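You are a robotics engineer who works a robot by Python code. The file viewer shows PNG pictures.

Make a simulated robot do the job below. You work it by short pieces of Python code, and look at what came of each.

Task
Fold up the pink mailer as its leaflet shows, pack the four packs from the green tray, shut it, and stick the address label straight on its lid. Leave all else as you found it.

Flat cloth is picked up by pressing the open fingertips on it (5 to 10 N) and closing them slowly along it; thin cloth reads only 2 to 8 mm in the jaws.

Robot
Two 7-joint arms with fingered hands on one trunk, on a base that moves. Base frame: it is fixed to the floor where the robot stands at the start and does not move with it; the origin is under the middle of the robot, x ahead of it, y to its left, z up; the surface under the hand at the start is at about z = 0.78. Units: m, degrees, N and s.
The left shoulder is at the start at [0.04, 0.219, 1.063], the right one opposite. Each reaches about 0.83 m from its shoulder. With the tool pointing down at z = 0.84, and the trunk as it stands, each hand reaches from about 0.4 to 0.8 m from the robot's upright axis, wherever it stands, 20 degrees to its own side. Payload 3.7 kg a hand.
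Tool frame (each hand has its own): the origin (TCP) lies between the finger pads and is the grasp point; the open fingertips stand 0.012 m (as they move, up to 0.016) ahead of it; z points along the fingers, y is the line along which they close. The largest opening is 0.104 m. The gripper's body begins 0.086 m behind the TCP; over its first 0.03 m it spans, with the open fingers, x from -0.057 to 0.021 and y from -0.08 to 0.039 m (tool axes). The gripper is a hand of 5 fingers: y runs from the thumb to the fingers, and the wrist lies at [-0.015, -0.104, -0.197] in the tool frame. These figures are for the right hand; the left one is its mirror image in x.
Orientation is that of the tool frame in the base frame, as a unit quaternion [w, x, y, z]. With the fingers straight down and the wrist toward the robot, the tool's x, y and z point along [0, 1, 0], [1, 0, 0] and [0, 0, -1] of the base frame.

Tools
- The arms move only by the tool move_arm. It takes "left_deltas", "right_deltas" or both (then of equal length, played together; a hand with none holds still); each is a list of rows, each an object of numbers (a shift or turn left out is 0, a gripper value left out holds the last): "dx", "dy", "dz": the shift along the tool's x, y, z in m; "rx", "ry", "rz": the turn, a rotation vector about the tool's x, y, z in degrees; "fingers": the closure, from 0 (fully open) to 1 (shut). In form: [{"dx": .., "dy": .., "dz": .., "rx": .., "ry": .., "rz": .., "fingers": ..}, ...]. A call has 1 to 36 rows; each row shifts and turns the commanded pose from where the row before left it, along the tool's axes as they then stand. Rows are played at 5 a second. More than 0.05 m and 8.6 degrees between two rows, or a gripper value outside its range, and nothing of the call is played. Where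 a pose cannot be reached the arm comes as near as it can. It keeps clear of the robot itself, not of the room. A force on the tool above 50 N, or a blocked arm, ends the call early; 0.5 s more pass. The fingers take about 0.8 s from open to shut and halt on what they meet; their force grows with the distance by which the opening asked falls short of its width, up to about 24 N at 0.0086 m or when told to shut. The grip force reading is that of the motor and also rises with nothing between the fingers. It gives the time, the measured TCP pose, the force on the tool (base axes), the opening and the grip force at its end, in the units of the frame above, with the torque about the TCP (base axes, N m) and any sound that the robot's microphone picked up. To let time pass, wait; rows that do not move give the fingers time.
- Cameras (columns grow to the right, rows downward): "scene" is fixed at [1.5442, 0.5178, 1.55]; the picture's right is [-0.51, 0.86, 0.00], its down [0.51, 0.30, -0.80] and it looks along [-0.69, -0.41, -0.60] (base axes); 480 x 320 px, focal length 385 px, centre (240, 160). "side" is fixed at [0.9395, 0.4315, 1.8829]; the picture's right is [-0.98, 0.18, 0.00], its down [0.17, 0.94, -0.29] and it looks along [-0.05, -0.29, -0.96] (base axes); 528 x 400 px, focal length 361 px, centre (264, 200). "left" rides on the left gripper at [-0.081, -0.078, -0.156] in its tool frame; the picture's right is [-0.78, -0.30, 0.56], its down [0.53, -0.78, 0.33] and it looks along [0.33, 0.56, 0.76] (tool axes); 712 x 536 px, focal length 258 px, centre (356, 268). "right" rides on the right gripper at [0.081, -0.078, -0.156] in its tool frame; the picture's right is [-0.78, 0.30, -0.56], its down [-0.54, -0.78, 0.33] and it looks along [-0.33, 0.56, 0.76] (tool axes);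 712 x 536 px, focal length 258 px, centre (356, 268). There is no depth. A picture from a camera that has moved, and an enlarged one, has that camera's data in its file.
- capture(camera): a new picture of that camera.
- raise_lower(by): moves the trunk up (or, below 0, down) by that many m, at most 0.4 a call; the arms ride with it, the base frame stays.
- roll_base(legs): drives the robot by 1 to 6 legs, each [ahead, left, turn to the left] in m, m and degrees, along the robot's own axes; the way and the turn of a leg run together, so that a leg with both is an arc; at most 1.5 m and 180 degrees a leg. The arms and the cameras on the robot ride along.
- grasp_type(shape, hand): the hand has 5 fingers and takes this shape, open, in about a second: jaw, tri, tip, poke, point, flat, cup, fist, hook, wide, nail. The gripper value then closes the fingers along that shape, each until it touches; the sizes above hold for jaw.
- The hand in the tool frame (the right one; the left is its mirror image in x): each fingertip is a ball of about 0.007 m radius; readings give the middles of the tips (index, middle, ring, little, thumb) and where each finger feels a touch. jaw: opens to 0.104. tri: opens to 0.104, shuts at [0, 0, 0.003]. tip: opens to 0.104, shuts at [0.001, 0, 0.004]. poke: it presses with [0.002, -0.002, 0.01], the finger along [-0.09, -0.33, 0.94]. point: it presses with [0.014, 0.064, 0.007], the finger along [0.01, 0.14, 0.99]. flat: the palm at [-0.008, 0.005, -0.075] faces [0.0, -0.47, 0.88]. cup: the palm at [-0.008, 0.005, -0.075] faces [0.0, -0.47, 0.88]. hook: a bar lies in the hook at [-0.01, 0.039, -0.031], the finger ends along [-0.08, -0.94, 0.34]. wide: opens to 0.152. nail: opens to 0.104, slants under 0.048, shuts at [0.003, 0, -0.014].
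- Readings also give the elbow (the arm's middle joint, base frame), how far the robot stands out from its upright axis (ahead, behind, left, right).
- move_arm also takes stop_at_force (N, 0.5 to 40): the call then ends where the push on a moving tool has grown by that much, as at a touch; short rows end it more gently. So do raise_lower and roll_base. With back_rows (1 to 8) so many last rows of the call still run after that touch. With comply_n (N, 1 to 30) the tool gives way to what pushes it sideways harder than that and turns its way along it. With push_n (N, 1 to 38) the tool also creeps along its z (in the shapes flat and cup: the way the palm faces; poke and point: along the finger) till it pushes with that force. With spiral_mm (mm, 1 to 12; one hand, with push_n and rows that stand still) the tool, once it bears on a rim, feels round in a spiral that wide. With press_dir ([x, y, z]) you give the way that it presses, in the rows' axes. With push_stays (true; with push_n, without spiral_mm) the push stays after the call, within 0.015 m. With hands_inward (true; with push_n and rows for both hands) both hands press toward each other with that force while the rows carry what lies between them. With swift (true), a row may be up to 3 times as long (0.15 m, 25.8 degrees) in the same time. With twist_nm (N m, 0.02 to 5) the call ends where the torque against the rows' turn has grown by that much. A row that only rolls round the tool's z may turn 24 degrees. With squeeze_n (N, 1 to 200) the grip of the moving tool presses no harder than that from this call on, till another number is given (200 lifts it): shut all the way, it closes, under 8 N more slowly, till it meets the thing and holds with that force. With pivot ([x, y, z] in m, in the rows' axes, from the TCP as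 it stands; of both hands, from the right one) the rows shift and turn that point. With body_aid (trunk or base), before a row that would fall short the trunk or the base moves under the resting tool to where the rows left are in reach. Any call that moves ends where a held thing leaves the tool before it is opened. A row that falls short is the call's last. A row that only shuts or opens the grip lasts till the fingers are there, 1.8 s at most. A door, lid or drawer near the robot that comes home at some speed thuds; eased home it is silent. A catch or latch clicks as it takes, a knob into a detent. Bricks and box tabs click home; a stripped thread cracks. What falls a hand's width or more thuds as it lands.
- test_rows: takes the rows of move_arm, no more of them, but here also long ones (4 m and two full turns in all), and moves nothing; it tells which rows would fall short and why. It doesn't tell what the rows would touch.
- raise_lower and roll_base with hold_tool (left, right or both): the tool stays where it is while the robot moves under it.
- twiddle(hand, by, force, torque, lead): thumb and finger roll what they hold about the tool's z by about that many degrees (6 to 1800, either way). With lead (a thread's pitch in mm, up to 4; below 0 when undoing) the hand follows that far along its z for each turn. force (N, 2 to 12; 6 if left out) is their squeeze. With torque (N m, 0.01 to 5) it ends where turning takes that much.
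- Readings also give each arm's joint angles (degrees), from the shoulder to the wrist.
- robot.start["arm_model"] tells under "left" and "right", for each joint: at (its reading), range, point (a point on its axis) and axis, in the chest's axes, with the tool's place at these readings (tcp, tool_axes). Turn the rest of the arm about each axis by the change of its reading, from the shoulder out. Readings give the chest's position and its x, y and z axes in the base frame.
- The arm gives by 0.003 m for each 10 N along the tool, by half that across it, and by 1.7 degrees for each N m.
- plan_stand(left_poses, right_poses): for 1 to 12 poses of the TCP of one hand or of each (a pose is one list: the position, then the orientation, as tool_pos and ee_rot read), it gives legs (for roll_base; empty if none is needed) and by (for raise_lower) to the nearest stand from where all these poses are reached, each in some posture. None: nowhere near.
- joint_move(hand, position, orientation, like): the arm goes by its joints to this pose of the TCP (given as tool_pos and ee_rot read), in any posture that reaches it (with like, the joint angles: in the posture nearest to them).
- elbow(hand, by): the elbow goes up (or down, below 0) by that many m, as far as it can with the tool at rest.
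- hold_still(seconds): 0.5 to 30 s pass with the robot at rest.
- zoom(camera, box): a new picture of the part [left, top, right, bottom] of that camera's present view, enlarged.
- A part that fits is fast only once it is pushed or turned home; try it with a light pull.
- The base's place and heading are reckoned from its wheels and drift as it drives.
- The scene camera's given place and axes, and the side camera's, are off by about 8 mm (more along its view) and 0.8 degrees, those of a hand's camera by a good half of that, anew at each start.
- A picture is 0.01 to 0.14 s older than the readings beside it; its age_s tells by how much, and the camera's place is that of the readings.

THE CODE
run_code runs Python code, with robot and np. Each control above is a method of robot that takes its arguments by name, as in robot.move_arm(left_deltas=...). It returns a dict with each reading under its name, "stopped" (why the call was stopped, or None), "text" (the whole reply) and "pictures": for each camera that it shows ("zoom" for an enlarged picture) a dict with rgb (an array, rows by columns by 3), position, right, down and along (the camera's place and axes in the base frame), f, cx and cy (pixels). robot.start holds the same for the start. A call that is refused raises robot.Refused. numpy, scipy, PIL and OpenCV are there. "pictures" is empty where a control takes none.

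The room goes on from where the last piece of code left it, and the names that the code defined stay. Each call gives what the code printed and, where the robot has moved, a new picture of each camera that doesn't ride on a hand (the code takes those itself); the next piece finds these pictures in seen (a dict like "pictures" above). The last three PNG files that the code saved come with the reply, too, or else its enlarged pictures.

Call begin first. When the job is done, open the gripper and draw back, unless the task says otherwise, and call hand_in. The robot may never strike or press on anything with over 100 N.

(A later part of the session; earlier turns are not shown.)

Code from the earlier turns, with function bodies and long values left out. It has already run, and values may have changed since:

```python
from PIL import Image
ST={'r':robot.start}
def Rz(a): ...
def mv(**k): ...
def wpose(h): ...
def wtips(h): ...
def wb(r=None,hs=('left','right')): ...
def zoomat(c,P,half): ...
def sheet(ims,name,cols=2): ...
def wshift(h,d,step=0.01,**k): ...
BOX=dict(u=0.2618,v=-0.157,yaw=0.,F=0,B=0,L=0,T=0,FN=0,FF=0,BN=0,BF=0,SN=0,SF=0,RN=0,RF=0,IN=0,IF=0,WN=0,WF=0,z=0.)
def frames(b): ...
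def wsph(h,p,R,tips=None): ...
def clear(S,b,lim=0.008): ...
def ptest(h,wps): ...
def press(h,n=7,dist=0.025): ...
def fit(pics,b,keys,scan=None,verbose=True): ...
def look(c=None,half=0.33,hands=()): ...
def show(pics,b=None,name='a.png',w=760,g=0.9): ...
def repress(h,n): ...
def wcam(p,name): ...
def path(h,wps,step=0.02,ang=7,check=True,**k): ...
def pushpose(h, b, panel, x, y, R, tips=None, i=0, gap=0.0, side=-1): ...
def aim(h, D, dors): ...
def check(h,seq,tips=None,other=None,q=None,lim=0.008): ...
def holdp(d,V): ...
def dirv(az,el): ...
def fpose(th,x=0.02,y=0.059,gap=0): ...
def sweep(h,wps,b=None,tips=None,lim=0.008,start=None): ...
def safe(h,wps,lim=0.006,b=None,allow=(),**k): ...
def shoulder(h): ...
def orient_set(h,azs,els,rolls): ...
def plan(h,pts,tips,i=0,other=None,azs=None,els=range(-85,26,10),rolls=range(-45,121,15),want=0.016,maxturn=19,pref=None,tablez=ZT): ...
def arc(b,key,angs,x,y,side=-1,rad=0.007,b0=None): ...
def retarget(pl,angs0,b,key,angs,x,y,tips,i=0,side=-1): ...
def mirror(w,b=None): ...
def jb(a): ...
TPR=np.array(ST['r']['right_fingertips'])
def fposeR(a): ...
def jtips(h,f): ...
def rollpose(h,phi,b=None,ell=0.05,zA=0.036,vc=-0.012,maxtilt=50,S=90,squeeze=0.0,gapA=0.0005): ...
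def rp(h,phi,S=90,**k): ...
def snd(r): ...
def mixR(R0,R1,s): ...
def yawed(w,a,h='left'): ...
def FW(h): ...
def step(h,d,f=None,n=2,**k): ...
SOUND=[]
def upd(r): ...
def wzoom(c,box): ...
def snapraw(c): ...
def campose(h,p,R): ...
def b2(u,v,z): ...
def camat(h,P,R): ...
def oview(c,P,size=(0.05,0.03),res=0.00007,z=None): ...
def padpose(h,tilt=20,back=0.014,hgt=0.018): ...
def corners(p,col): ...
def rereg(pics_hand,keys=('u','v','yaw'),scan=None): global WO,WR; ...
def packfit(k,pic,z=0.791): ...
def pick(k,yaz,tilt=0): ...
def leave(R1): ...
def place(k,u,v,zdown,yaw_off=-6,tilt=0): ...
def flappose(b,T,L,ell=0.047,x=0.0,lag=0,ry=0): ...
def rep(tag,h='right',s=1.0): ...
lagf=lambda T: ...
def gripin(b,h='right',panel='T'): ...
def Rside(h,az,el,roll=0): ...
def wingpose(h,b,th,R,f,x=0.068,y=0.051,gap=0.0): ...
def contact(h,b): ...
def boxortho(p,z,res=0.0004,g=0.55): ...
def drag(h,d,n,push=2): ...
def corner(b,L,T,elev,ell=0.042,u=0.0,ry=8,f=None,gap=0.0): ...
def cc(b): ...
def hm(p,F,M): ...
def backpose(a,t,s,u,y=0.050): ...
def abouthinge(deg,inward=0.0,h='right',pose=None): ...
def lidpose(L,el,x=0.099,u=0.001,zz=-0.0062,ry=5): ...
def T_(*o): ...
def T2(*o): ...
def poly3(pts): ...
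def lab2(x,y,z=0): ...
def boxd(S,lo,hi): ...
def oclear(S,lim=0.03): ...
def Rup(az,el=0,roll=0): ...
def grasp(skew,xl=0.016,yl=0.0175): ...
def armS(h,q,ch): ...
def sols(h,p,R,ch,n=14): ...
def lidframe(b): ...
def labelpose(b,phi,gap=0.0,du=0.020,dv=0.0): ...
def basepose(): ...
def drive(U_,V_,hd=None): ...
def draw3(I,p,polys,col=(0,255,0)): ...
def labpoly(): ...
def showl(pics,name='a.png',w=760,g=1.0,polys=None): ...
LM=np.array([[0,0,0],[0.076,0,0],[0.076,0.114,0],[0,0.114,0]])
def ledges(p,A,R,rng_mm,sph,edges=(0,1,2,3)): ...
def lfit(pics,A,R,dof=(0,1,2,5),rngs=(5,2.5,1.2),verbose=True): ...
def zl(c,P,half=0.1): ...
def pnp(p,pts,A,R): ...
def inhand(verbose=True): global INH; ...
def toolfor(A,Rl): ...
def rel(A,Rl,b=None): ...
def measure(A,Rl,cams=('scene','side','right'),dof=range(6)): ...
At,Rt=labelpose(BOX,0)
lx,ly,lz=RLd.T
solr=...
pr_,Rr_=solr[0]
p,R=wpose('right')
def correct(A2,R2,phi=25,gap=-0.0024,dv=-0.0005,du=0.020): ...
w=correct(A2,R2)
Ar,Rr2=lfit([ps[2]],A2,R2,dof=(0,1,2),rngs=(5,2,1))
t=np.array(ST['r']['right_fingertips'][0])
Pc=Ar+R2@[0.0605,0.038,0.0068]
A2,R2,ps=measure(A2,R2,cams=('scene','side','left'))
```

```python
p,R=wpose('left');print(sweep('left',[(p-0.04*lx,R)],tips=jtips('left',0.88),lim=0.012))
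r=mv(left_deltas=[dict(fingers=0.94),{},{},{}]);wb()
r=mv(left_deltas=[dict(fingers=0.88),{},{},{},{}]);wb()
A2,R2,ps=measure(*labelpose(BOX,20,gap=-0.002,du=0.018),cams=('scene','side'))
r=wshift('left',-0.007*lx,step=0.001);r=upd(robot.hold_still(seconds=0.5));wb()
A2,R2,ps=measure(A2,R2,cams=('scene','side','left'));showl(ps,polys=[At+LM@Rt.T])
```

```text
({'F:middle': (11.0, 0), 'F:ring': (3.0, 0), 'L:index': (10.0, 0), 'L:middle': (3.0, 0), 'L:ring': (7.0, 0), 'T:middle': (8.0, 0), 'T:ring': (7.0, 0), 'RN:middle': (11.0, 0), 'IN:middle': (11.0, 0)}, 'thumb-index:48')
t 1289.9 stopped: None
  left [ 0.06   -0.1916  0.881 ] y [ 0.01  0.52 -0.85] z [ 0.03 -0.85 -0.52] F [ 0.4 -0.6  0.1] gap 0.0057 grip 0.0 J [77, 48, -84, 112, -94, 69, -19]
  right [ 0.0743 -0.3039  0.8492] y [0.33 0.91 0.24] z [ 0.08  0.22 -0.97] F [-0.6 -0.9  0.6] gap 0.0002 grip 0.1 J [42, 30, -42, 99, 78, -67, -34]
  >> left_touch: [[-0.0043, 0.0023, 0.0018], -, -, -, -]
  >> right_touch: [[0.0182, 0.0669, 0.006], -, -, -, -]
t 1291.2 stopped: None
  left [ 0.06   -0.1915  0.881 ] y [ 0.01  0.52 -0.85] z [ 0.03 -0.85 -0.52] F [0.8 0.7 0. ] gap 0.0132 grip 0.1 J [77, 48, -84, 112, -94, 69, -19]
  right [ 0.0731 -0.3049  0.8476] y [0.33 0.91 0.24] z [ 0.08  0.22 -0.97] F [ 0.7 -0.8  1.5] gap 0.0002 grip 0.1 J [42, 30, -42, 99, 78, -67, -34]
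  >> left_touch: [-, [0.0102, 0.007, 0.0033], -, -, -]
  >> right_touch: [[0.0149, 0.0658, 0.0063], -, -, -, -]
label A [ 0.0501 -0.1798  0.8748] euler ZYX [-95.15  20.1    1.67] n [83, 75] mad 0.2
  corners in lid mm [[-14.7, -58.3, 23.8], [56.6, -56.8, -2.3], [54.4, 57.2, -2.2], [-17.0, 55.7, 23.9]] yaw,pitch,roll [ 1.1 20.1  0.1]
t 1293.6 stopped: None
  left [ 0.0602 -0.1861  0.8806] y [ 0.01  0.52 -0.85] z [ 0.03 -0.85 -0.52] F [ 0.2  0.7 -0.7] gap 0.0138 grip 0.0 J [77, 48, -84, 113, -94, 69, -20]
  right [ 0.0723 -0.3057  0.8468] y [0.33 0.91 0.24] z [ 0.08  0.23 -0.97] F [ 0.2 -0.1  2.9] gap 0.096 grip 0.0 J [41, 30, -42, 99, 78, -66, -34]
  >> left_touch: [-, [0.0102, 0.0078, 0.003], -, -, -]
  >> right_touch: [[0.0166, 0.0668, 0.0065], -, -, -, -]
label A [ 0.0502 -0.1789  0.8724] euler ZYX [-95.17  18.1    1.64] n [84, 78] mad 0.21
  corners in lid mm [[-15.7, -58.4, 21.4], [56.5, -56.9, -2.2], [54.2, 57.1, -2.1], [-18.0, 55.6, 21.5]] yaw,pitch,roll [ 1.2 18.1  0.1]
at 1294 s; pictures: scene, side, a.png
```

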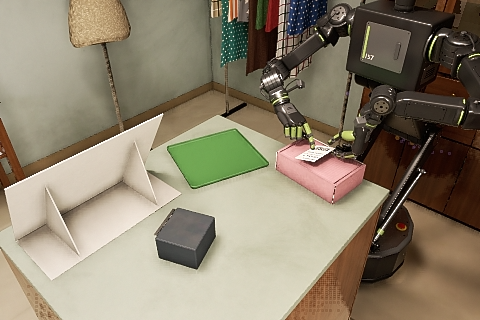

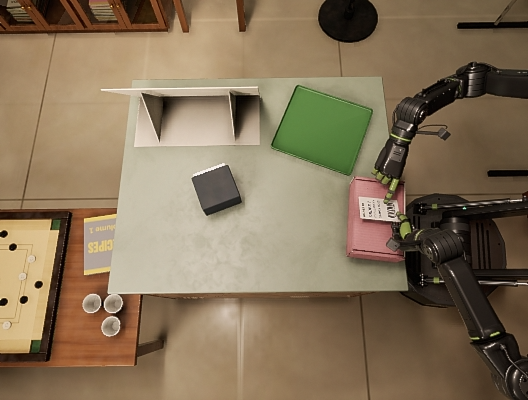

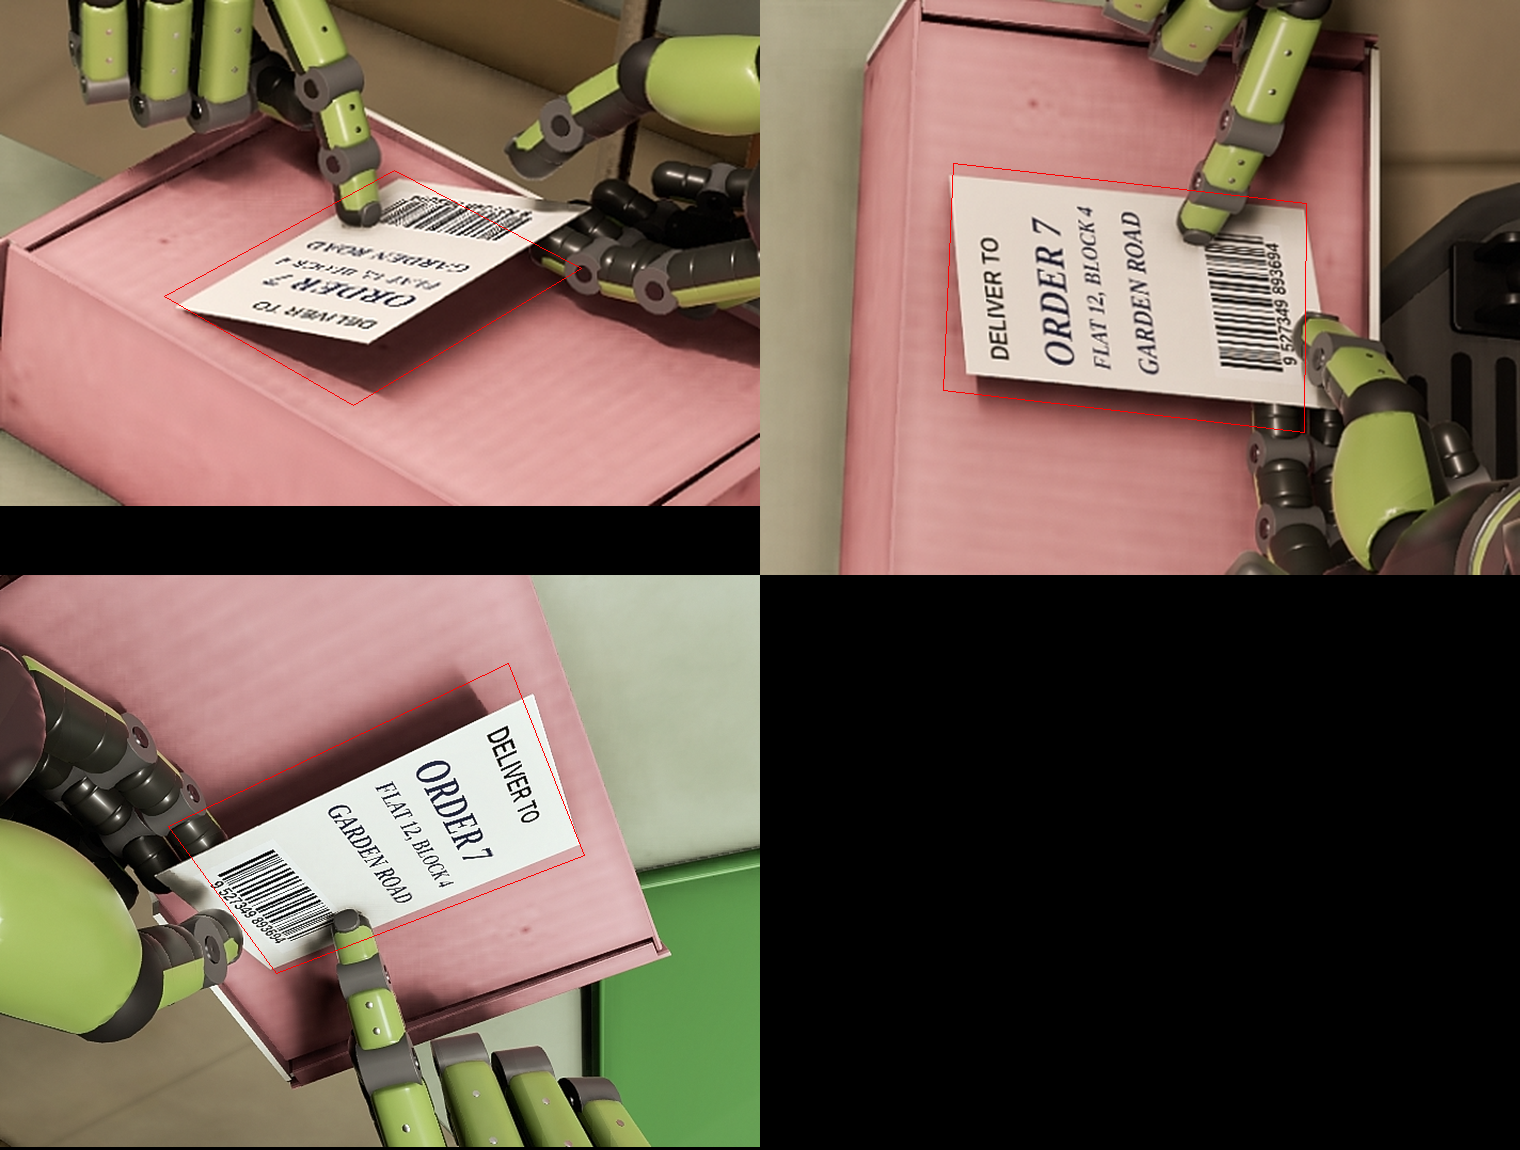

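```python
r=wshift('left',-0.020*lx,step=0.001);r=upd(robot.hold_still(seconds=0.8));wb()
A2,R2,ps=measure(*labelpose(BOX,0,gap=-0.002,du=0.017),cams=('scene','side','left'));showl(ps,polys=[At+LM@Rt.T])
```

```text
t 1298.9 stopped: None
  left [ 0.062  -0.1677  0.879 ] y [ 0.01  0.52 -0.85] z [ 0.03 -0.85 -0.52] F [0.3 0.5 0.1] gap 0.014 grip 0.1 J [76, 52, -84, 113, -93, 69, -22]
  right [ 0.0734 -0.3056  0.8421] y [0.33 0.91 0.24] z [ 0.08  0.22 -0.97] F [-0.7  0.2  1.5] gap 0.0 grip 0.1 J [41, 30, -42, 98, 78, -66, -35]
  >> right_touch: [[0.013, 0.0618, 0.0055], -, -, -, -]
label A [ 0.0523 -0.1732  0.849 ] euler ZYX [-95.89  -0.     1.76] n [87, 82] mad 0.18
  corners in lid mm [[-21.5, -57.5, -2.0], [54.5, -56.3, -2.1], [52.6, 57.7, -1.6], [-23.4, 56.4, -1.5]] yaw,pitch,roll [1.  0.  0.3]
at 1299 s; pictures: scene, side, a.png
```

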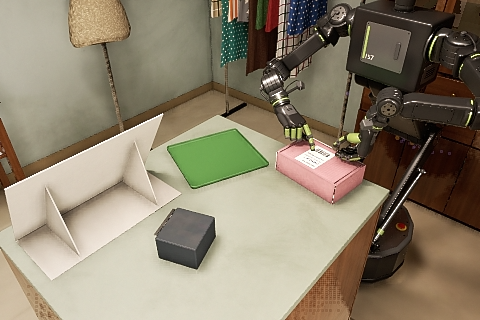

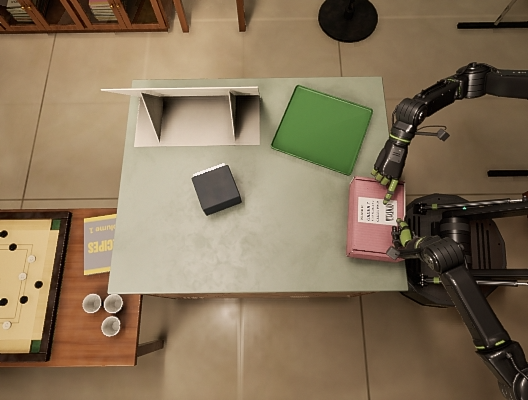

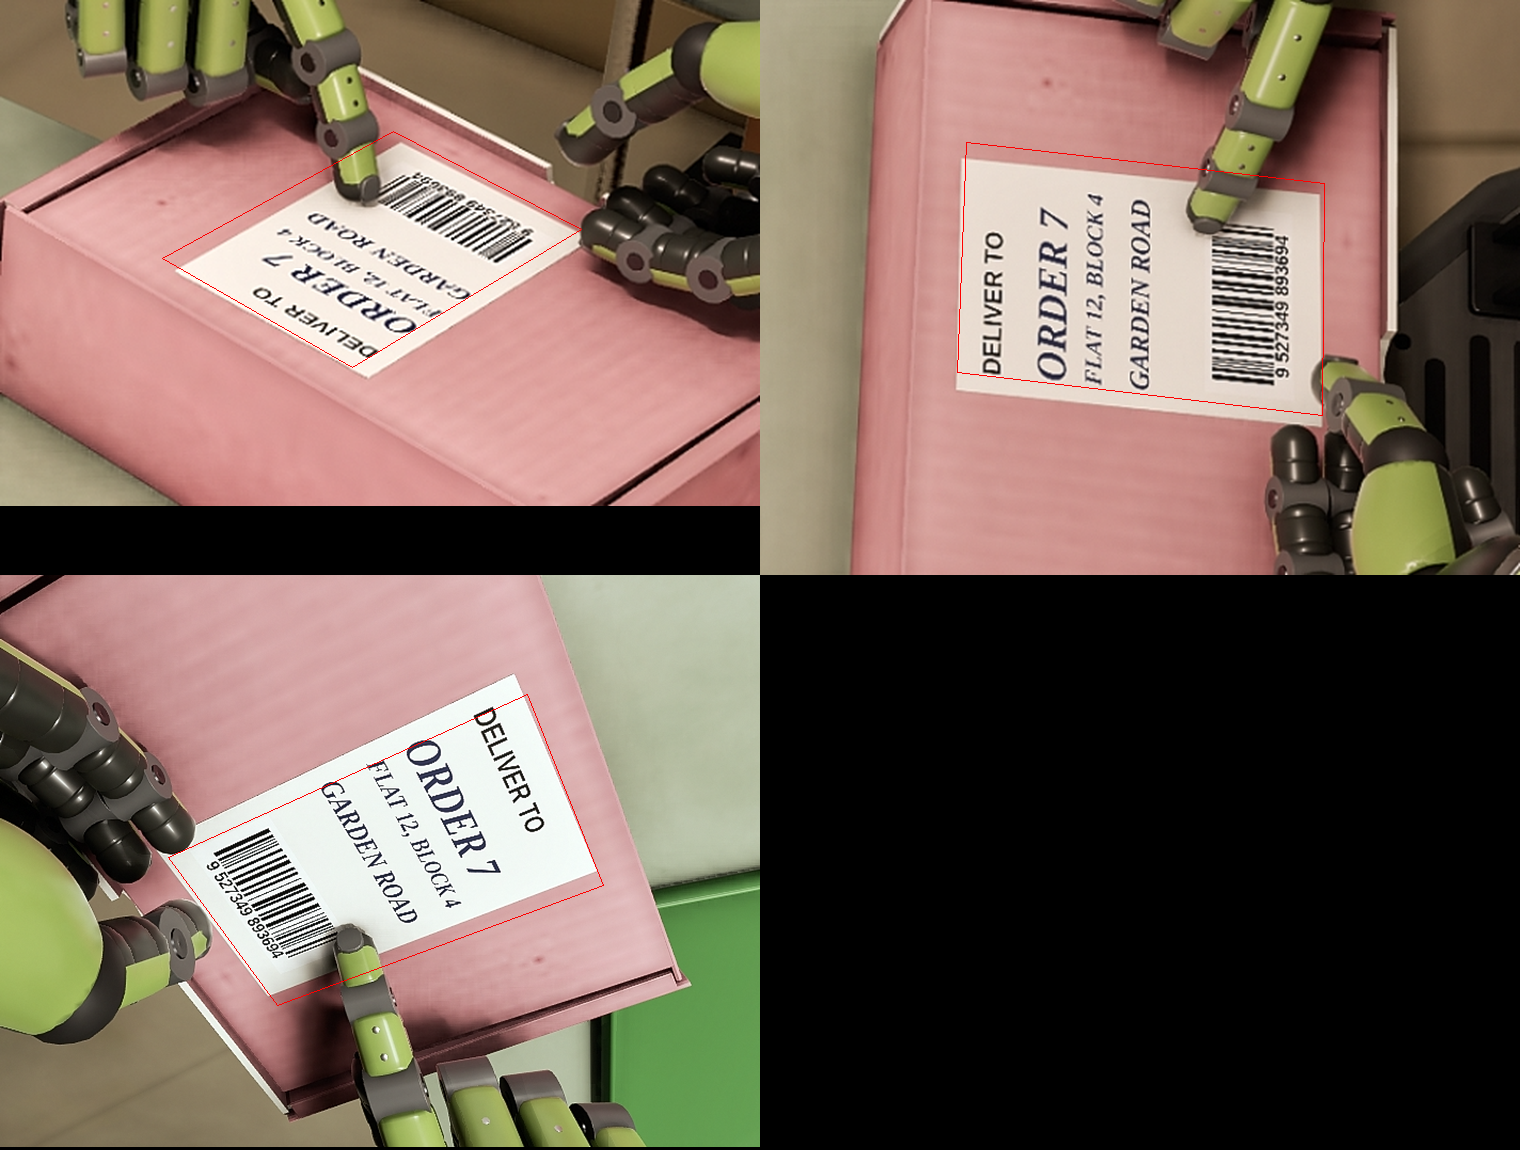

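```python
p,R=wpose('left');r=path('left',[(p-0.01*lx+[0,0,0.025],R),(p-0.16*lx+[0.02,0,0.07],R)],step=0.015)
r=repress('right',7);r=upd(robot.hold_still(seconds=1.0));wb(None,('right',))
z0=wtips('right')[0];print(((z0-A2)@R2).round(4))
def lift(h,d=0.014): return wshift(h,[0,0,d],step=0.005)
r=lift('right')
A3,R3,ps=measure(A2,R2,cams=('scene','side'),dof=(0,1,2,5))
for x,y in((0.038,0.057),(0.014,0.098),(0.062,0.098),(0.062,0.016),(0.014,0.016)):
    t=np.array(ST['r']['right_fingertips'][0]);P=A3+R3@[x,y,0.016]
    r=safe('right',[(P-Rr_@t,Rr_)],lim=0.002,step=0.012,allow=('L:index','T:index','F:index','B:index'))
    r=press('right',8,dist=0.018);r=upd(robot.hold_still(seconds=1.0));print((x,y),FW('right').round(1),((wtips('right')[0]-A3)@R3).round(4));r=lift('right')
p,R=wpose('right');r=path('right',[(p+[0,0,0.02],R),(p+0.13*lx+[0,0,0.06],R)],step=0.02)
pics=look(hands=('right','left'));b=fit(pics[:2],BOX,['u','v','yaw','L']);A3,R3,ps=measure(A3,R3,cams=('scene','side'));showl(ps,polys=[])
```

```text
t 1304.9 stopped: None
  right [ 0.0744 -0.3043  0.8394] y [0.34 0.91 0.25] z [ 0.09  0.23 -0.97] F [-0.9 -0.8  7.3] gap 0.0 grip 0.0 J [41, 30, -42, 98, 78, -66, -36]
  >> right_touch: [[0.0141, 0.062, 0.0041], -, -, -, -]
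[0.0658 0.0368 0.0046]
label A [ 0.052  -0.1734  0.8491] euler ZYX [-95.84  -0.01   1.76] n [90, 92] mad 0.19
  corners in lid mm [[-21.3, -57.9, -2.0], [54.6, -56.5, -2.0], [52.6, 57.5, -1.5], [-23.4, 56.1, -1.5]] yaw,pitch,roll [1.  0.  0.3]
(0.038, 0.057) [-0.4 -0.7  7.8] [0.0376 0.0559 0.006 ]
(0.014, 0.098) [-0.7 -0.5  7.5] [0.0094 0.0997 0.0053]
(0.062, 0.098) [-1.1 -0.9  7.5] [0.0569 0.0993 0.0052]
(0.062, 0.016) [-0.4 -0.6  7.2] [0.0575 0.0142 0.0063]
(0.014, 0.016) [-0.5 -2.5  9. ] [0.0118 0.0166 0.0043]
fit {'u': 0.102, 'v': -0.2007, 'yaw': -96.9, 'L': 91.8}
label A [ 0.0523 -0.1731  0.8493] euler ZYX [-95.86   0.05   1.75] n [96, 96] mad 0.15
  corners in lid mm [[-21.7, -57.6, -1.8], [54.3, -56.3, -1.9], [52.4, 57.7, -1.4], [-23.6, 56.4, -1.3]] yaw,pitch,roll [1.  0.1 0.2]
at 1342 s; pictures: scene, side, a.png
```

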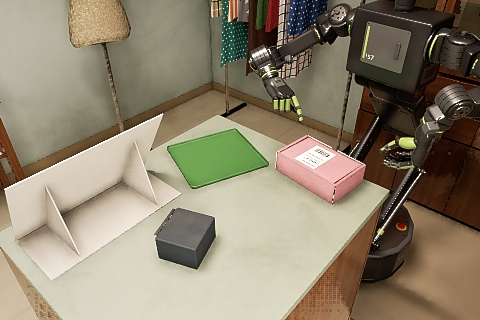

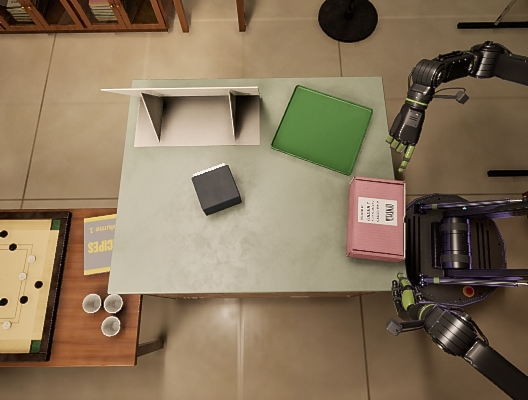

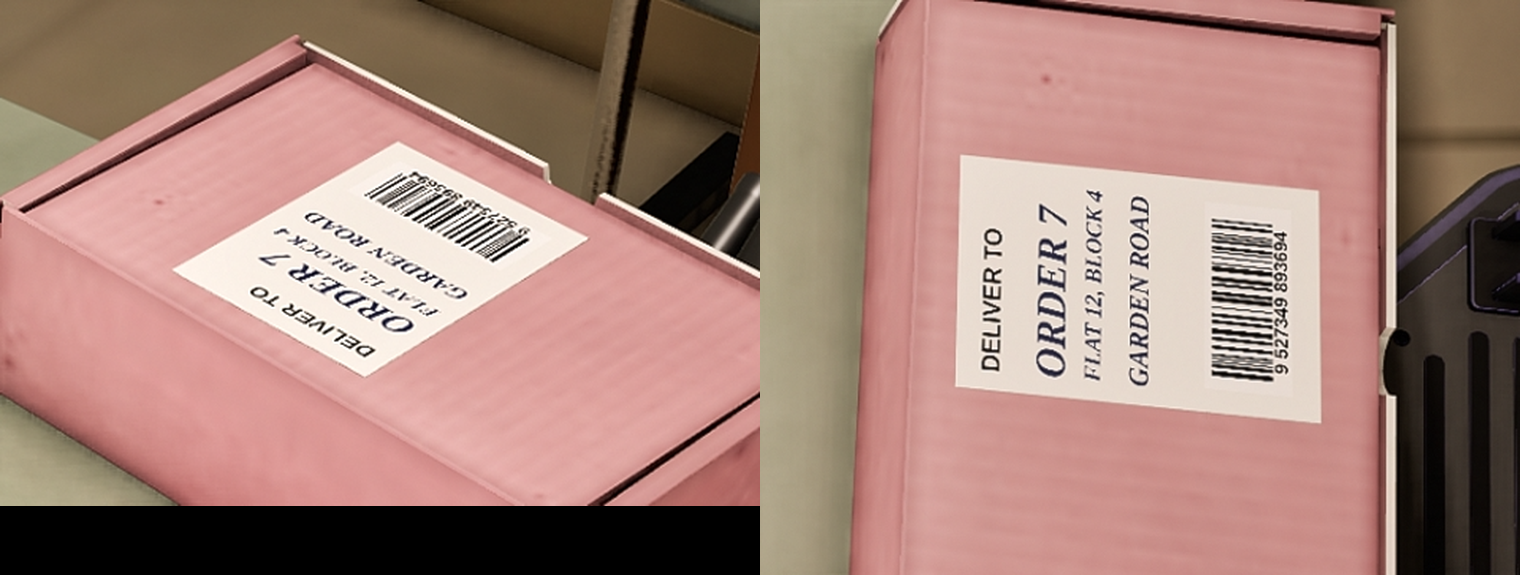

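```python
BOX.update(b);BOX['L']=93.5;bu,bv=frames(BOX)['base'][:3,0],frames(BOX)['base'][:3,1]
r=mv(left_deltas=[dict(fingers=1.0),{},{}],squeeze_n=200)
p,R=wpose('left');tl=np.array(ST['r']['left_fingertips'][1]);Pw=b2(-0.1185-0.009,0.0,0.828)
wl=[(Pw-0.04*bu+[0,0,0.03]-R@tl,R),(Pw-0.008*bu-R@tl,R)];print(sweep('left',wl,lim=0.02))
r=safe('left',wl,lim=0.004,step=0.015)
for i in range(10):
    r=step('left',bu*0.0015,n=2)
    if 'left_touch' in r['text']: break
print(i);wb(None,('left',))
t=np.array(ST['r']['right_fingertips'][0]);P=A3+R3@[0.048,0.057,0.016]
r=safe('right',[(P+0.03*lx+[0,0,0.025]-Rr_@t,Rr_),(P-Rr_@t,Rr_)],lim=0.004,step=0.02);r=press('right',4,dist=0.018)
for i in range(3):
    r=drag('right',-lx*0.005,4,push=4);print('F right',FW('right').round(1),'F left',FW('left').round(1),'tip',((wtips('right')[0]-A3)@R3).round(4))
r=lift('right',0.025);p,R=wpose('right');r=path('right',[(p+0.13*lx+[0,0,0.05],R)],step=0.02)
pics=look(hands=('right','left'));b=fit(pics[:2],BOX,['u','v','yaw','L']);BOX.update(u=b['u'],v=b['v'],yaw=b['yaw']);A4,R4,ps=measure(A3,R3,cams=('scene','side'));showl(ps,polys=[A3+LM@R3.T])
```

```text
({'BN:index': (16.0, 1), 'BN:middle': (14.0, 1), 'BN:thumb': (14.0, 1), 'FN:middle': (14.0, 1), 'FN:ring': (14.0, 1), 'FN:thumb': (19.0, 1), 'SN:index': (13.0, 1), 'SN:middle': (10.0, 1), 'SN:ring': (11.0, 1), 'SN:thumb': (11.0, 1), 'RN:thumb': (18.0, 1), 'IN:middle': (17.0, 1), 'IN:ring': (18.0, 1), 'IN:thumb': (19.0, 1)}, 'ring-index:259')
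9
t 1354.8 stopped: None
  left [ 0.1285 -0.0786  0.8324] y [ 0.01  0.52 -0.85] z [ 0.03 -0.85 -0.52] F [0.5 0.3 0.1] gap 0.0002 grip 4.9 J [69, 56, -80, 95, -88, 68, -47]
F right [-0.7 -3.2  5.8] F left [-0.1  0.3 -0.6] tip [0.0487 0.0553 0.0066]
F right [ 0.5 -1.6  4.8] F left [1.1 0.3 0.4] tip [0.0388 0.0545 0.006 ]
F right [-0.6 -3.4  5.2] F left [-0.7 -0.   0. ] tip [0.0386 0.0581 0.0071]
fit {'u': 0.1009, 'v': -0.2055, 'yaw': -96.6, 'L': 91.7}
label A [ 0.0511 -0.1787  0.8491] euler ZYX [-95.46   0.02   1.72] n [96, 96] mad 0.21
  corners in lid mm [[-21.0, -57.6, -2.0], [55.0, -56.1, -2.0], [52.8, 57.9, -1.6], [-23.2, 56.4, -1.5]] yaw,pitch,roll [1.1 0.  0.2]
at 1369 s; pictures: scene, side, a.png
```

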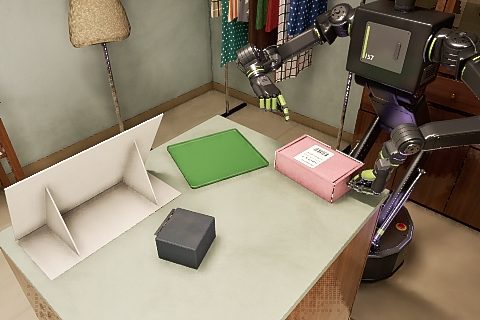

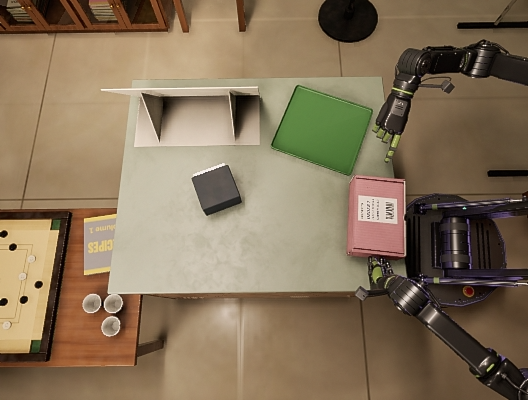

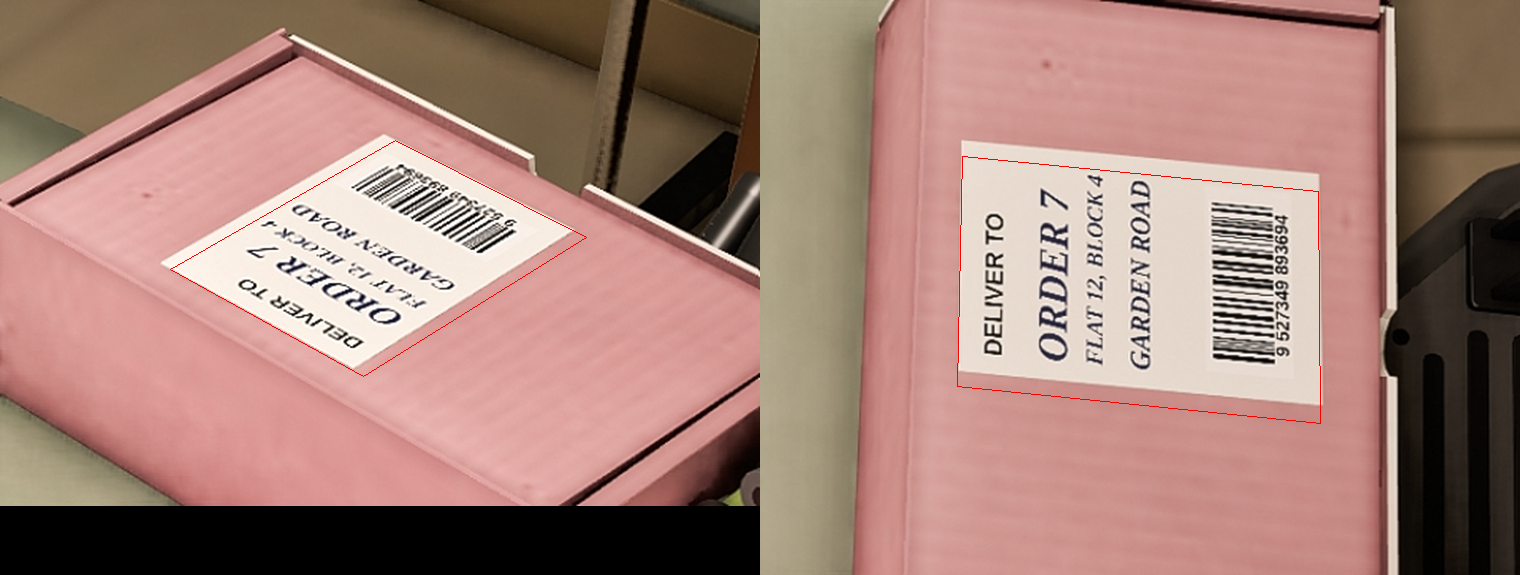

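```python
p,R=wpose('left');r=path('left',[(p-0.03*bu+[0,0,0.01],R),(p-0.10*bu+[0,0,0.10],R)],step=0.015)
bu,bv=frames(BOX)['base'][:3,0],frames(BOX)['base'][:3,1];dirp=Rz(12)@bv
P0=b2(0.004,-0.0765-0.007,0.822);b1=dict(BOX,u=BOX['u']+0.035*dirp[0],v=BOX['v']+0.035*dirp[1])
sp=plan('right',[(P0,BOX),(P0+0.035*dirp,b1)],TPR,0,azs=range(0,61,10),els=range(-45,11,5),rolls=range(-15,46,15),want=0.014)
R=sp[0][1];t=np.array(ST['r']['right_fingertips'][0]);p,Rc=wpose('right')
wl=[(P0-0.07*bv+0.08*bu+[0,0,0.10]-mixR(Rc,R,0.6)@t,mixR(Rc,R,0.6)),(P0-0.04*bv+[0,0,0.03]-R@t,R),(P0-0.010*bv-R@t,R)]
print(ptest('right',wl+[(P0+0.035*dirp-R@t,R)]),sweep('right',wl,lim=0.012));check('right',[((P0+0.035*dirp-R@t,R),b1,'end')],lim=0.012)
```

```text
plan [(30, -30, 15), (30, -30, 15)] cost [0.0, 0.0]
right hand would fall short: row 5 (row 5: joint 4 at its end (1 is at the shoulder); short by 0.031 m and 4.0 degrees; another posture of the arm reaches the last pose; with body_aid the robot looks for a place from which the rows are in reach) ({'F:index': (10.0, 2)}, 'index-ring:254')
end [13, 21, -47, 124, 8, -62, 36]  ['F:index:0', 'T:index:7']
at 1372 s; pictures: scene, side
```

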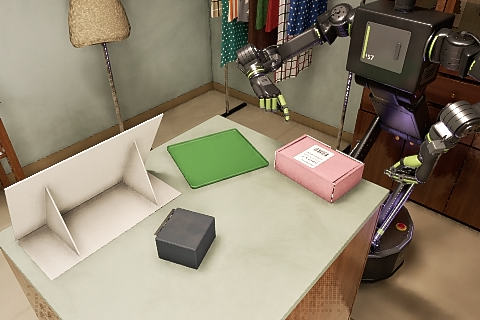

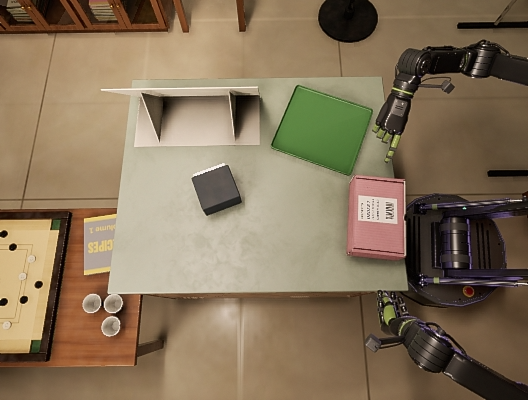

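```python
Rm=mixR(Rc,R,0.5)
wl=[(P0-0.012*bv+0.04*bu+[0,0,0.075]-Rm@t,Rm),(P0-0.018*bv+[0,0,0.035]-R@t,R),(P0-0.010*bv-R@t,R)]
print(ptest('right',wl),sweep('right',wl,lim=0.012))
r=safe('right',wl,lim=0.005,step=0.015,ang=6)
r=wshift('right',0.010*bv+0.035*dirp,step=0.003,stop_at_force=4);wb(None,('right',))
p,R=wpose('right');r=path('right',[(p-0.015*bv,R),(p-0.02*bv+[0,0,0.07],R),(p+0.02*bv+0.15*bu+[0,0,0.13],R)],step=0.015)
pics=look(hands=('right','left'));b=fit(pics[:2],b1,['u','v','yaw','L'],scan={'u':b1['u']+np.arange(-0.012,0.0121,0.002),'yaw':b1['yaw']+np.arange(-8,8.1,1)});BOX.update(u=b['u'],v=b['v'],yaw=b['yaw'])
A5,R5,ps=measure(*labelpose(BOX,0,gap=-0.002,du=0.016),cams=('scene','side'));show(pics,None,'a.png')
```

```text
every row is in reach ({'F:index': (10.0, 2)}, 'index-ring:245')
t 1380.2 stopped: None
  right [ 0.0001 -0.2259  0.7985] y [0.91 0.3  0.3 ] z [ 0.2   0.31 -0.93] F [ 0.1 -0.7  0. ] gap 0.0959 grip 0.0 J [10, 18, -44, 124, 8, -63, 31]
  >> right_touch: [[0.0102, 0.0693, 0.005], -, -, -, -]
fit {'u': 0.1311, 'v': -0.2088, 'yaw': -98.6, 'L': 91.7}
label A [ 0.0823 -0.18    0.8491] euler ZYX [-97.56  -0.03   1.7 ] n [96, 96] mad 0.23
  corners in lid mm [[-21.1, -57.6, -2.0], [54.9, -56.2, -1.9], [52.7, 57.8, -1.5], [-23.3, 56.4, -1.5]] yaw,pitch,roll [ 1.1 -0.   0.2]
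at 1384 s; pictures: scene, side, a.png
```

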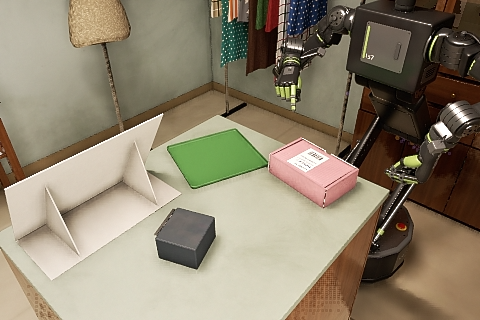

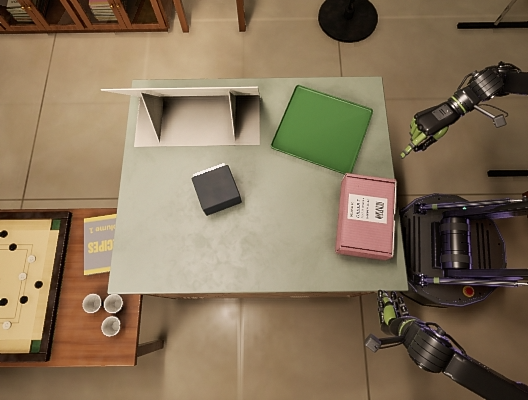

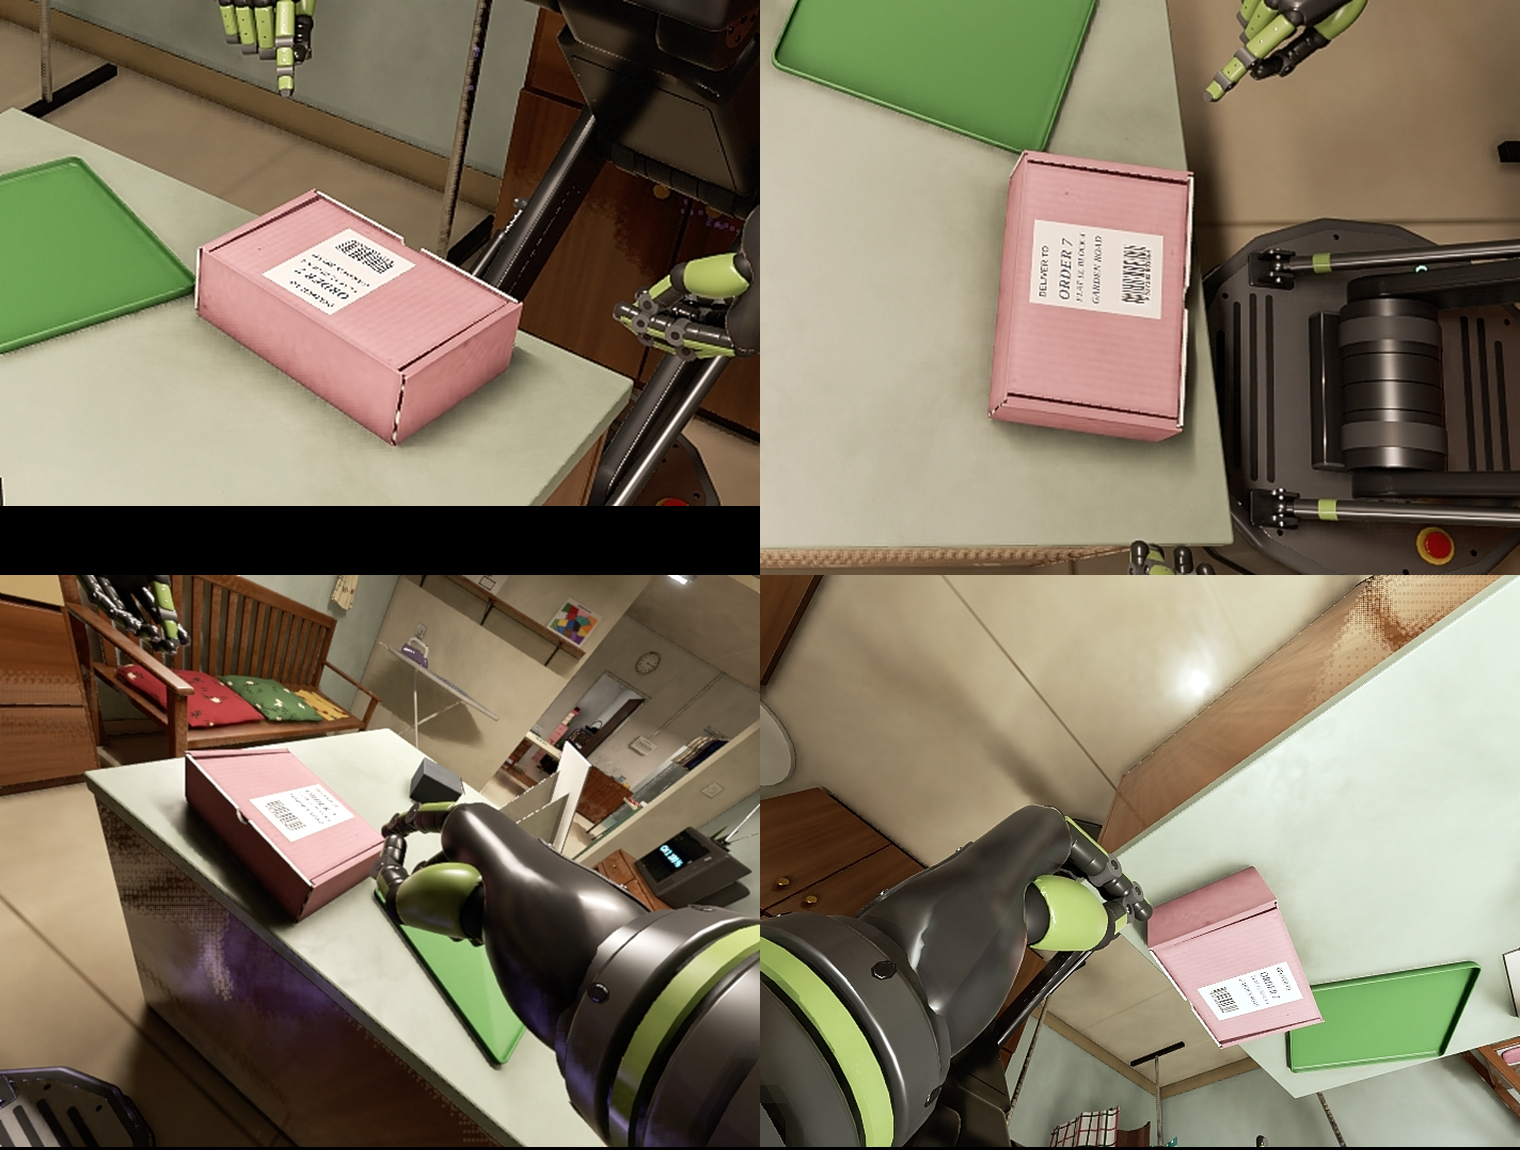

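```python
p,R=wpose('left');r=path('left',[(p+[0,0.10,0.05],R)],step=0.03)
r=upd(robot.grasp_type(shape='jaw',hand='right'));r=mv(left_deltas=[dict(fingers=0.0),{},{}],right_deltas=[dict(fingers=0.0),{},{}])
pb,hb=basepose();r=drive(pb[0]-0.09,pb[1]);r=upd(robot.hold_still(seconds=25));wb();print(SOUND)
pics=look();b=fit(pics,BOX,['u','v','yaw','L']);A5,R5,ps=measure(A5,R5,cams=('scene','side'))
ims=[]
for c in('scene','side'):
    for src in(robot.start['pictures'][c]['rgb'],robot.capture(camera=c)['pictures'][c]['rgb']):
        I=Image.fromarray(np.asarray(src).astype(np.uint8));ims.append(I.resize((760,int(I.height*760/I.width)),Image.LANCZOS))
sheet(ims,'a.png',2)
c0=[BOX['u'],BOX['v'],0.83];show([zoomat('scene',c0,0.17),zoomat('side',c0,0.19),zoomat('right',c0,0.17),zoomat('left',c0,0.17)],None,'b.png')
```

```text
drive None (array([-0.4813, -0.2126]), np.float64(-6.9583876335384165))
t 1419.5 stopped: None
  left [0.0502 0.1203 0.9841] y [ 0.01  0.52 -0.85] z [ 0.03 -0.85 -0.52] F [-0.1 -0.6  0.6] gap 0.0976 grip 0.0 J [81, 70, -69, 78, -75, 95, -73]
  right [-0.0881 -0.3781  0.9288] y [0.91 0.3  0.3 ] z [ 0.2   0.31 -0.93] F [-0.4 -0.6 -0.5] gap 0.0963 grip 0.1 J [18, 37, -15, 138, 47, -77, 26]
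[(658.1, ['heard: click, click']), (659.8, ['heard: click, click']), (676.0, ['heard: click, click'])]
fit {'u': 0.131, 'v': -0.2088, 'yaw': -98.6, 'L': 91.8}
label A [ 0.0823 -0.18    0.8491] euler ZYX [-97.57  -0.02   1.71] n [96, 96] mad 0.23
  corners in lid mm [[-21.1, -57.6, -1.9], [54.8, -56.2, -2.0], [52.7, 57.8, -1.5], [-23.3, 56.4, -1.5]] yaw,pitch,roll [1.1 0.  0.2]
at 1423 s; pictures: scene, side, a.png, b.png
```

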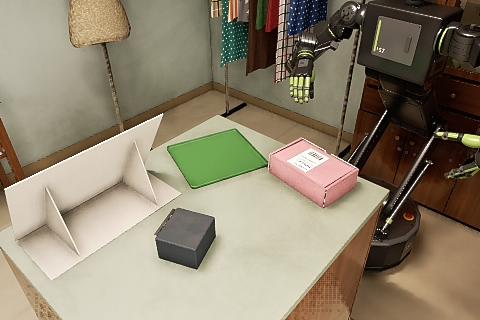

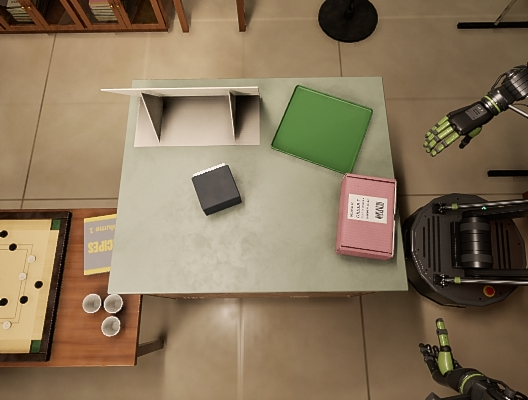

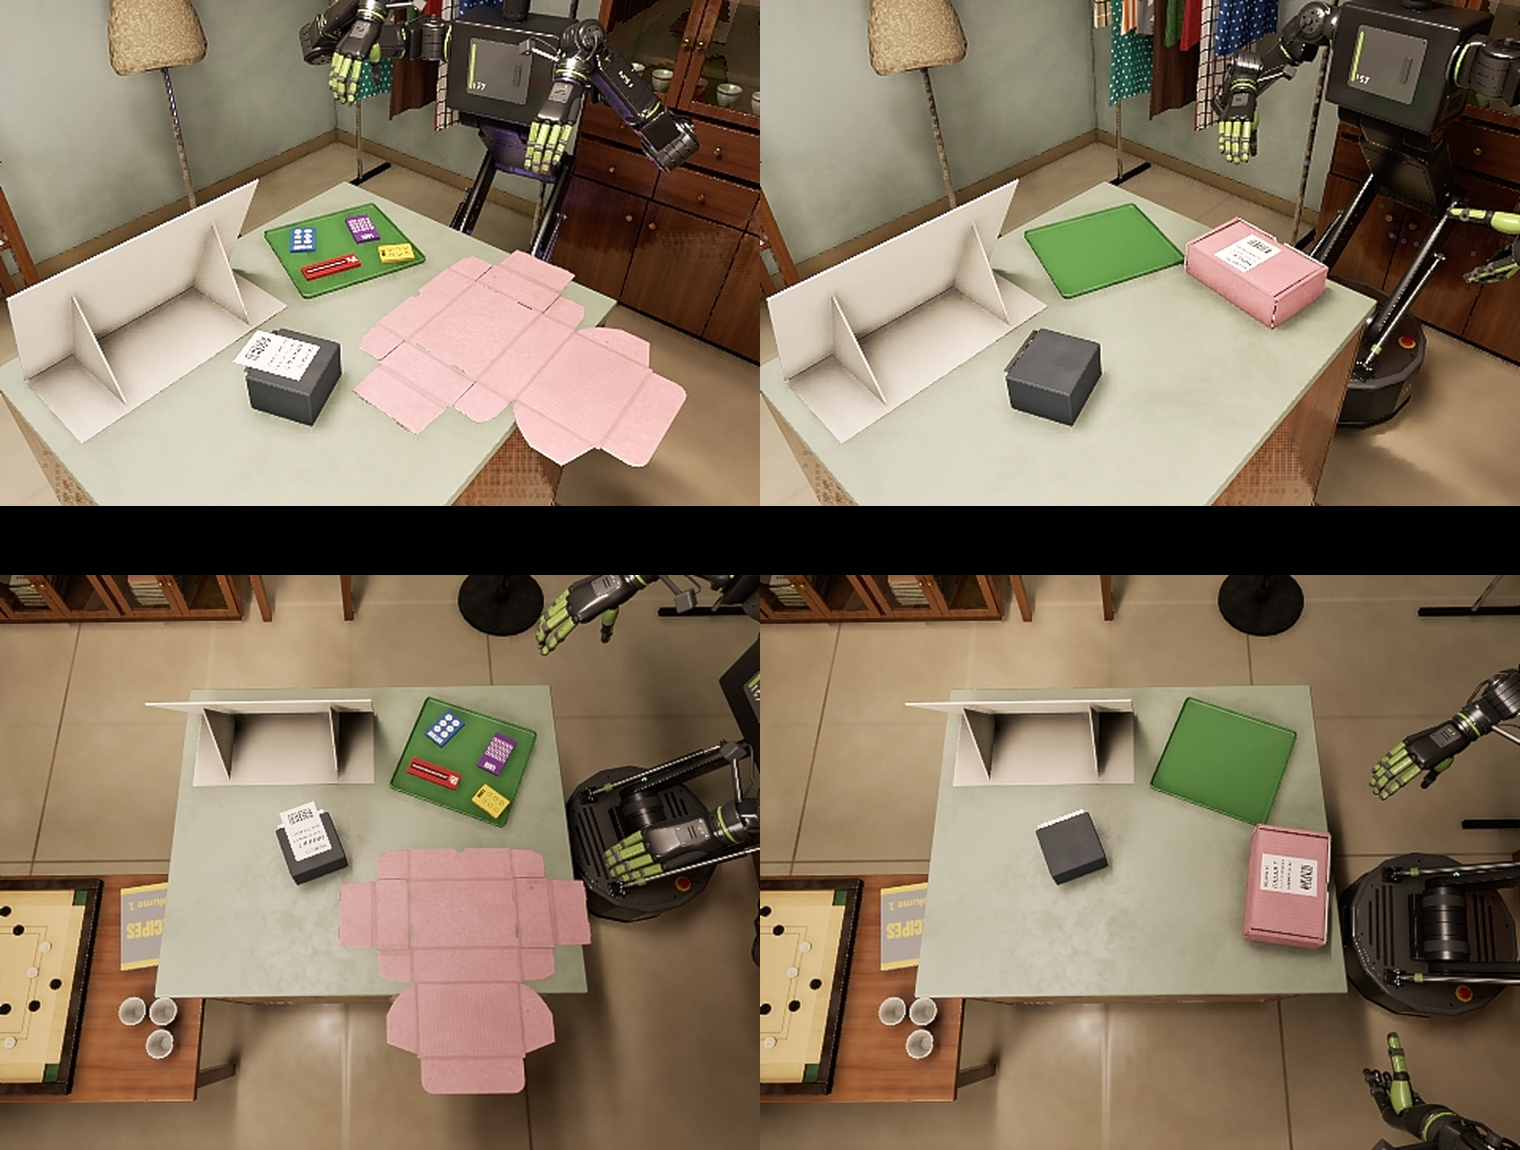

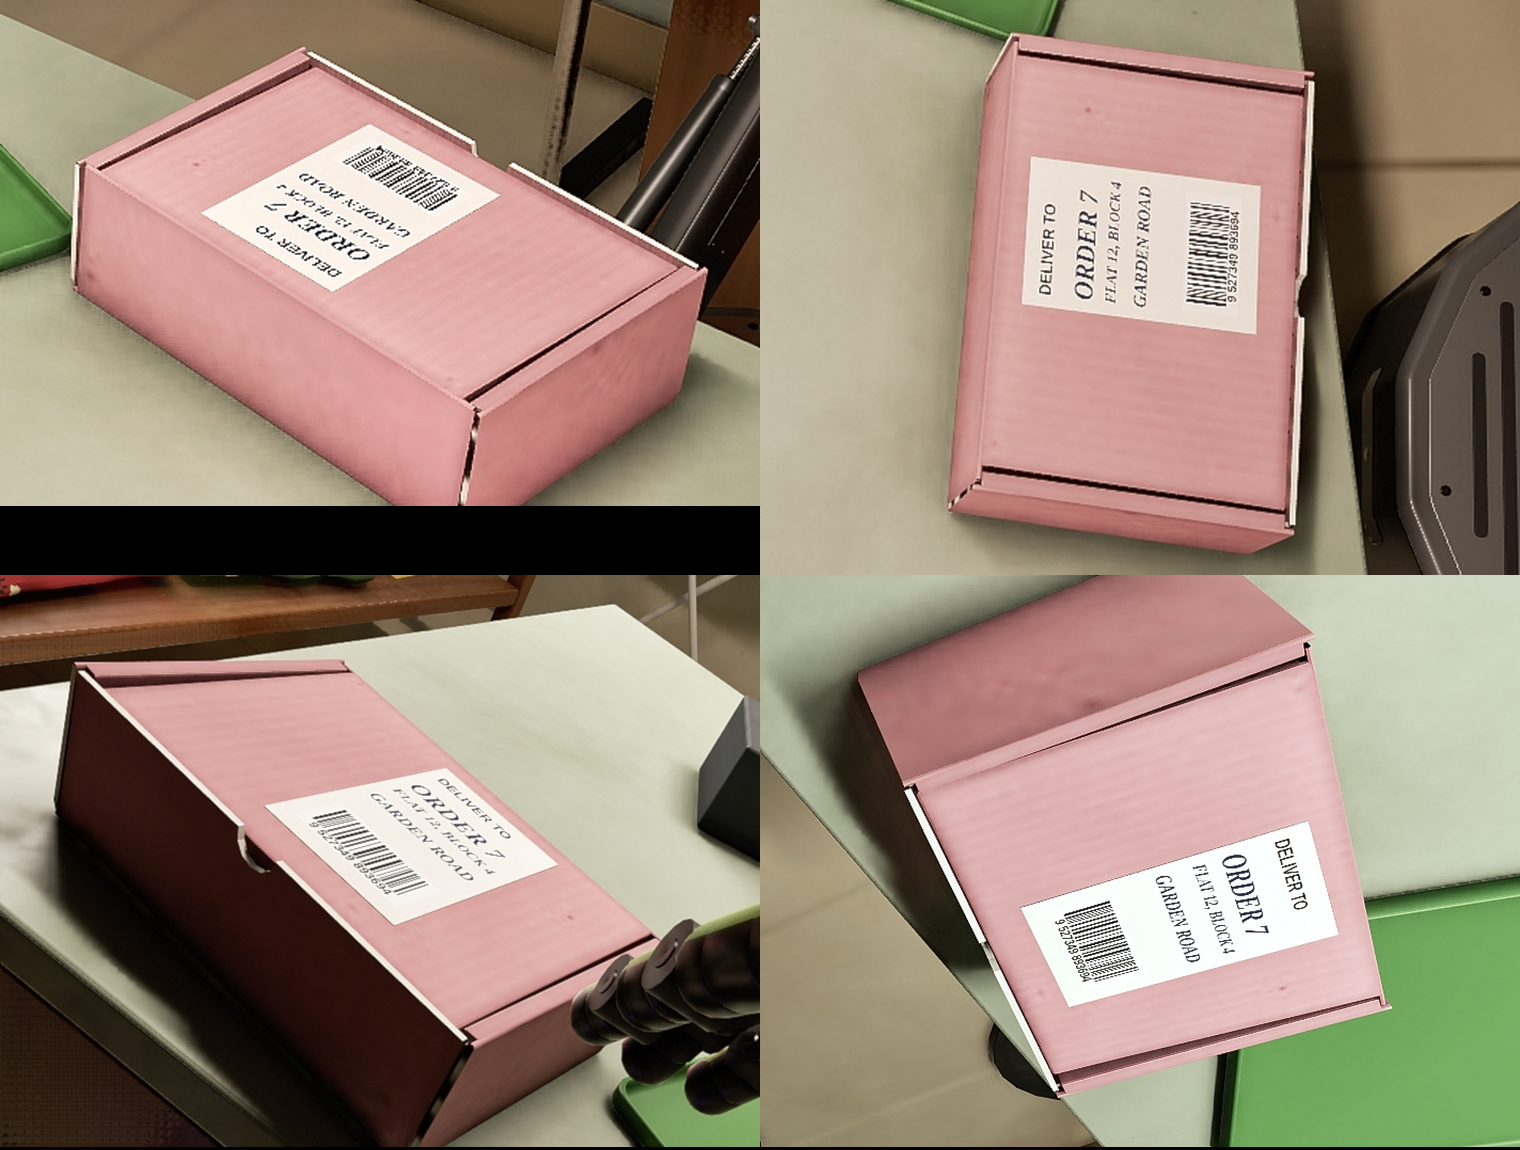

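Request:
hand_in()

```text
Handed in.
```

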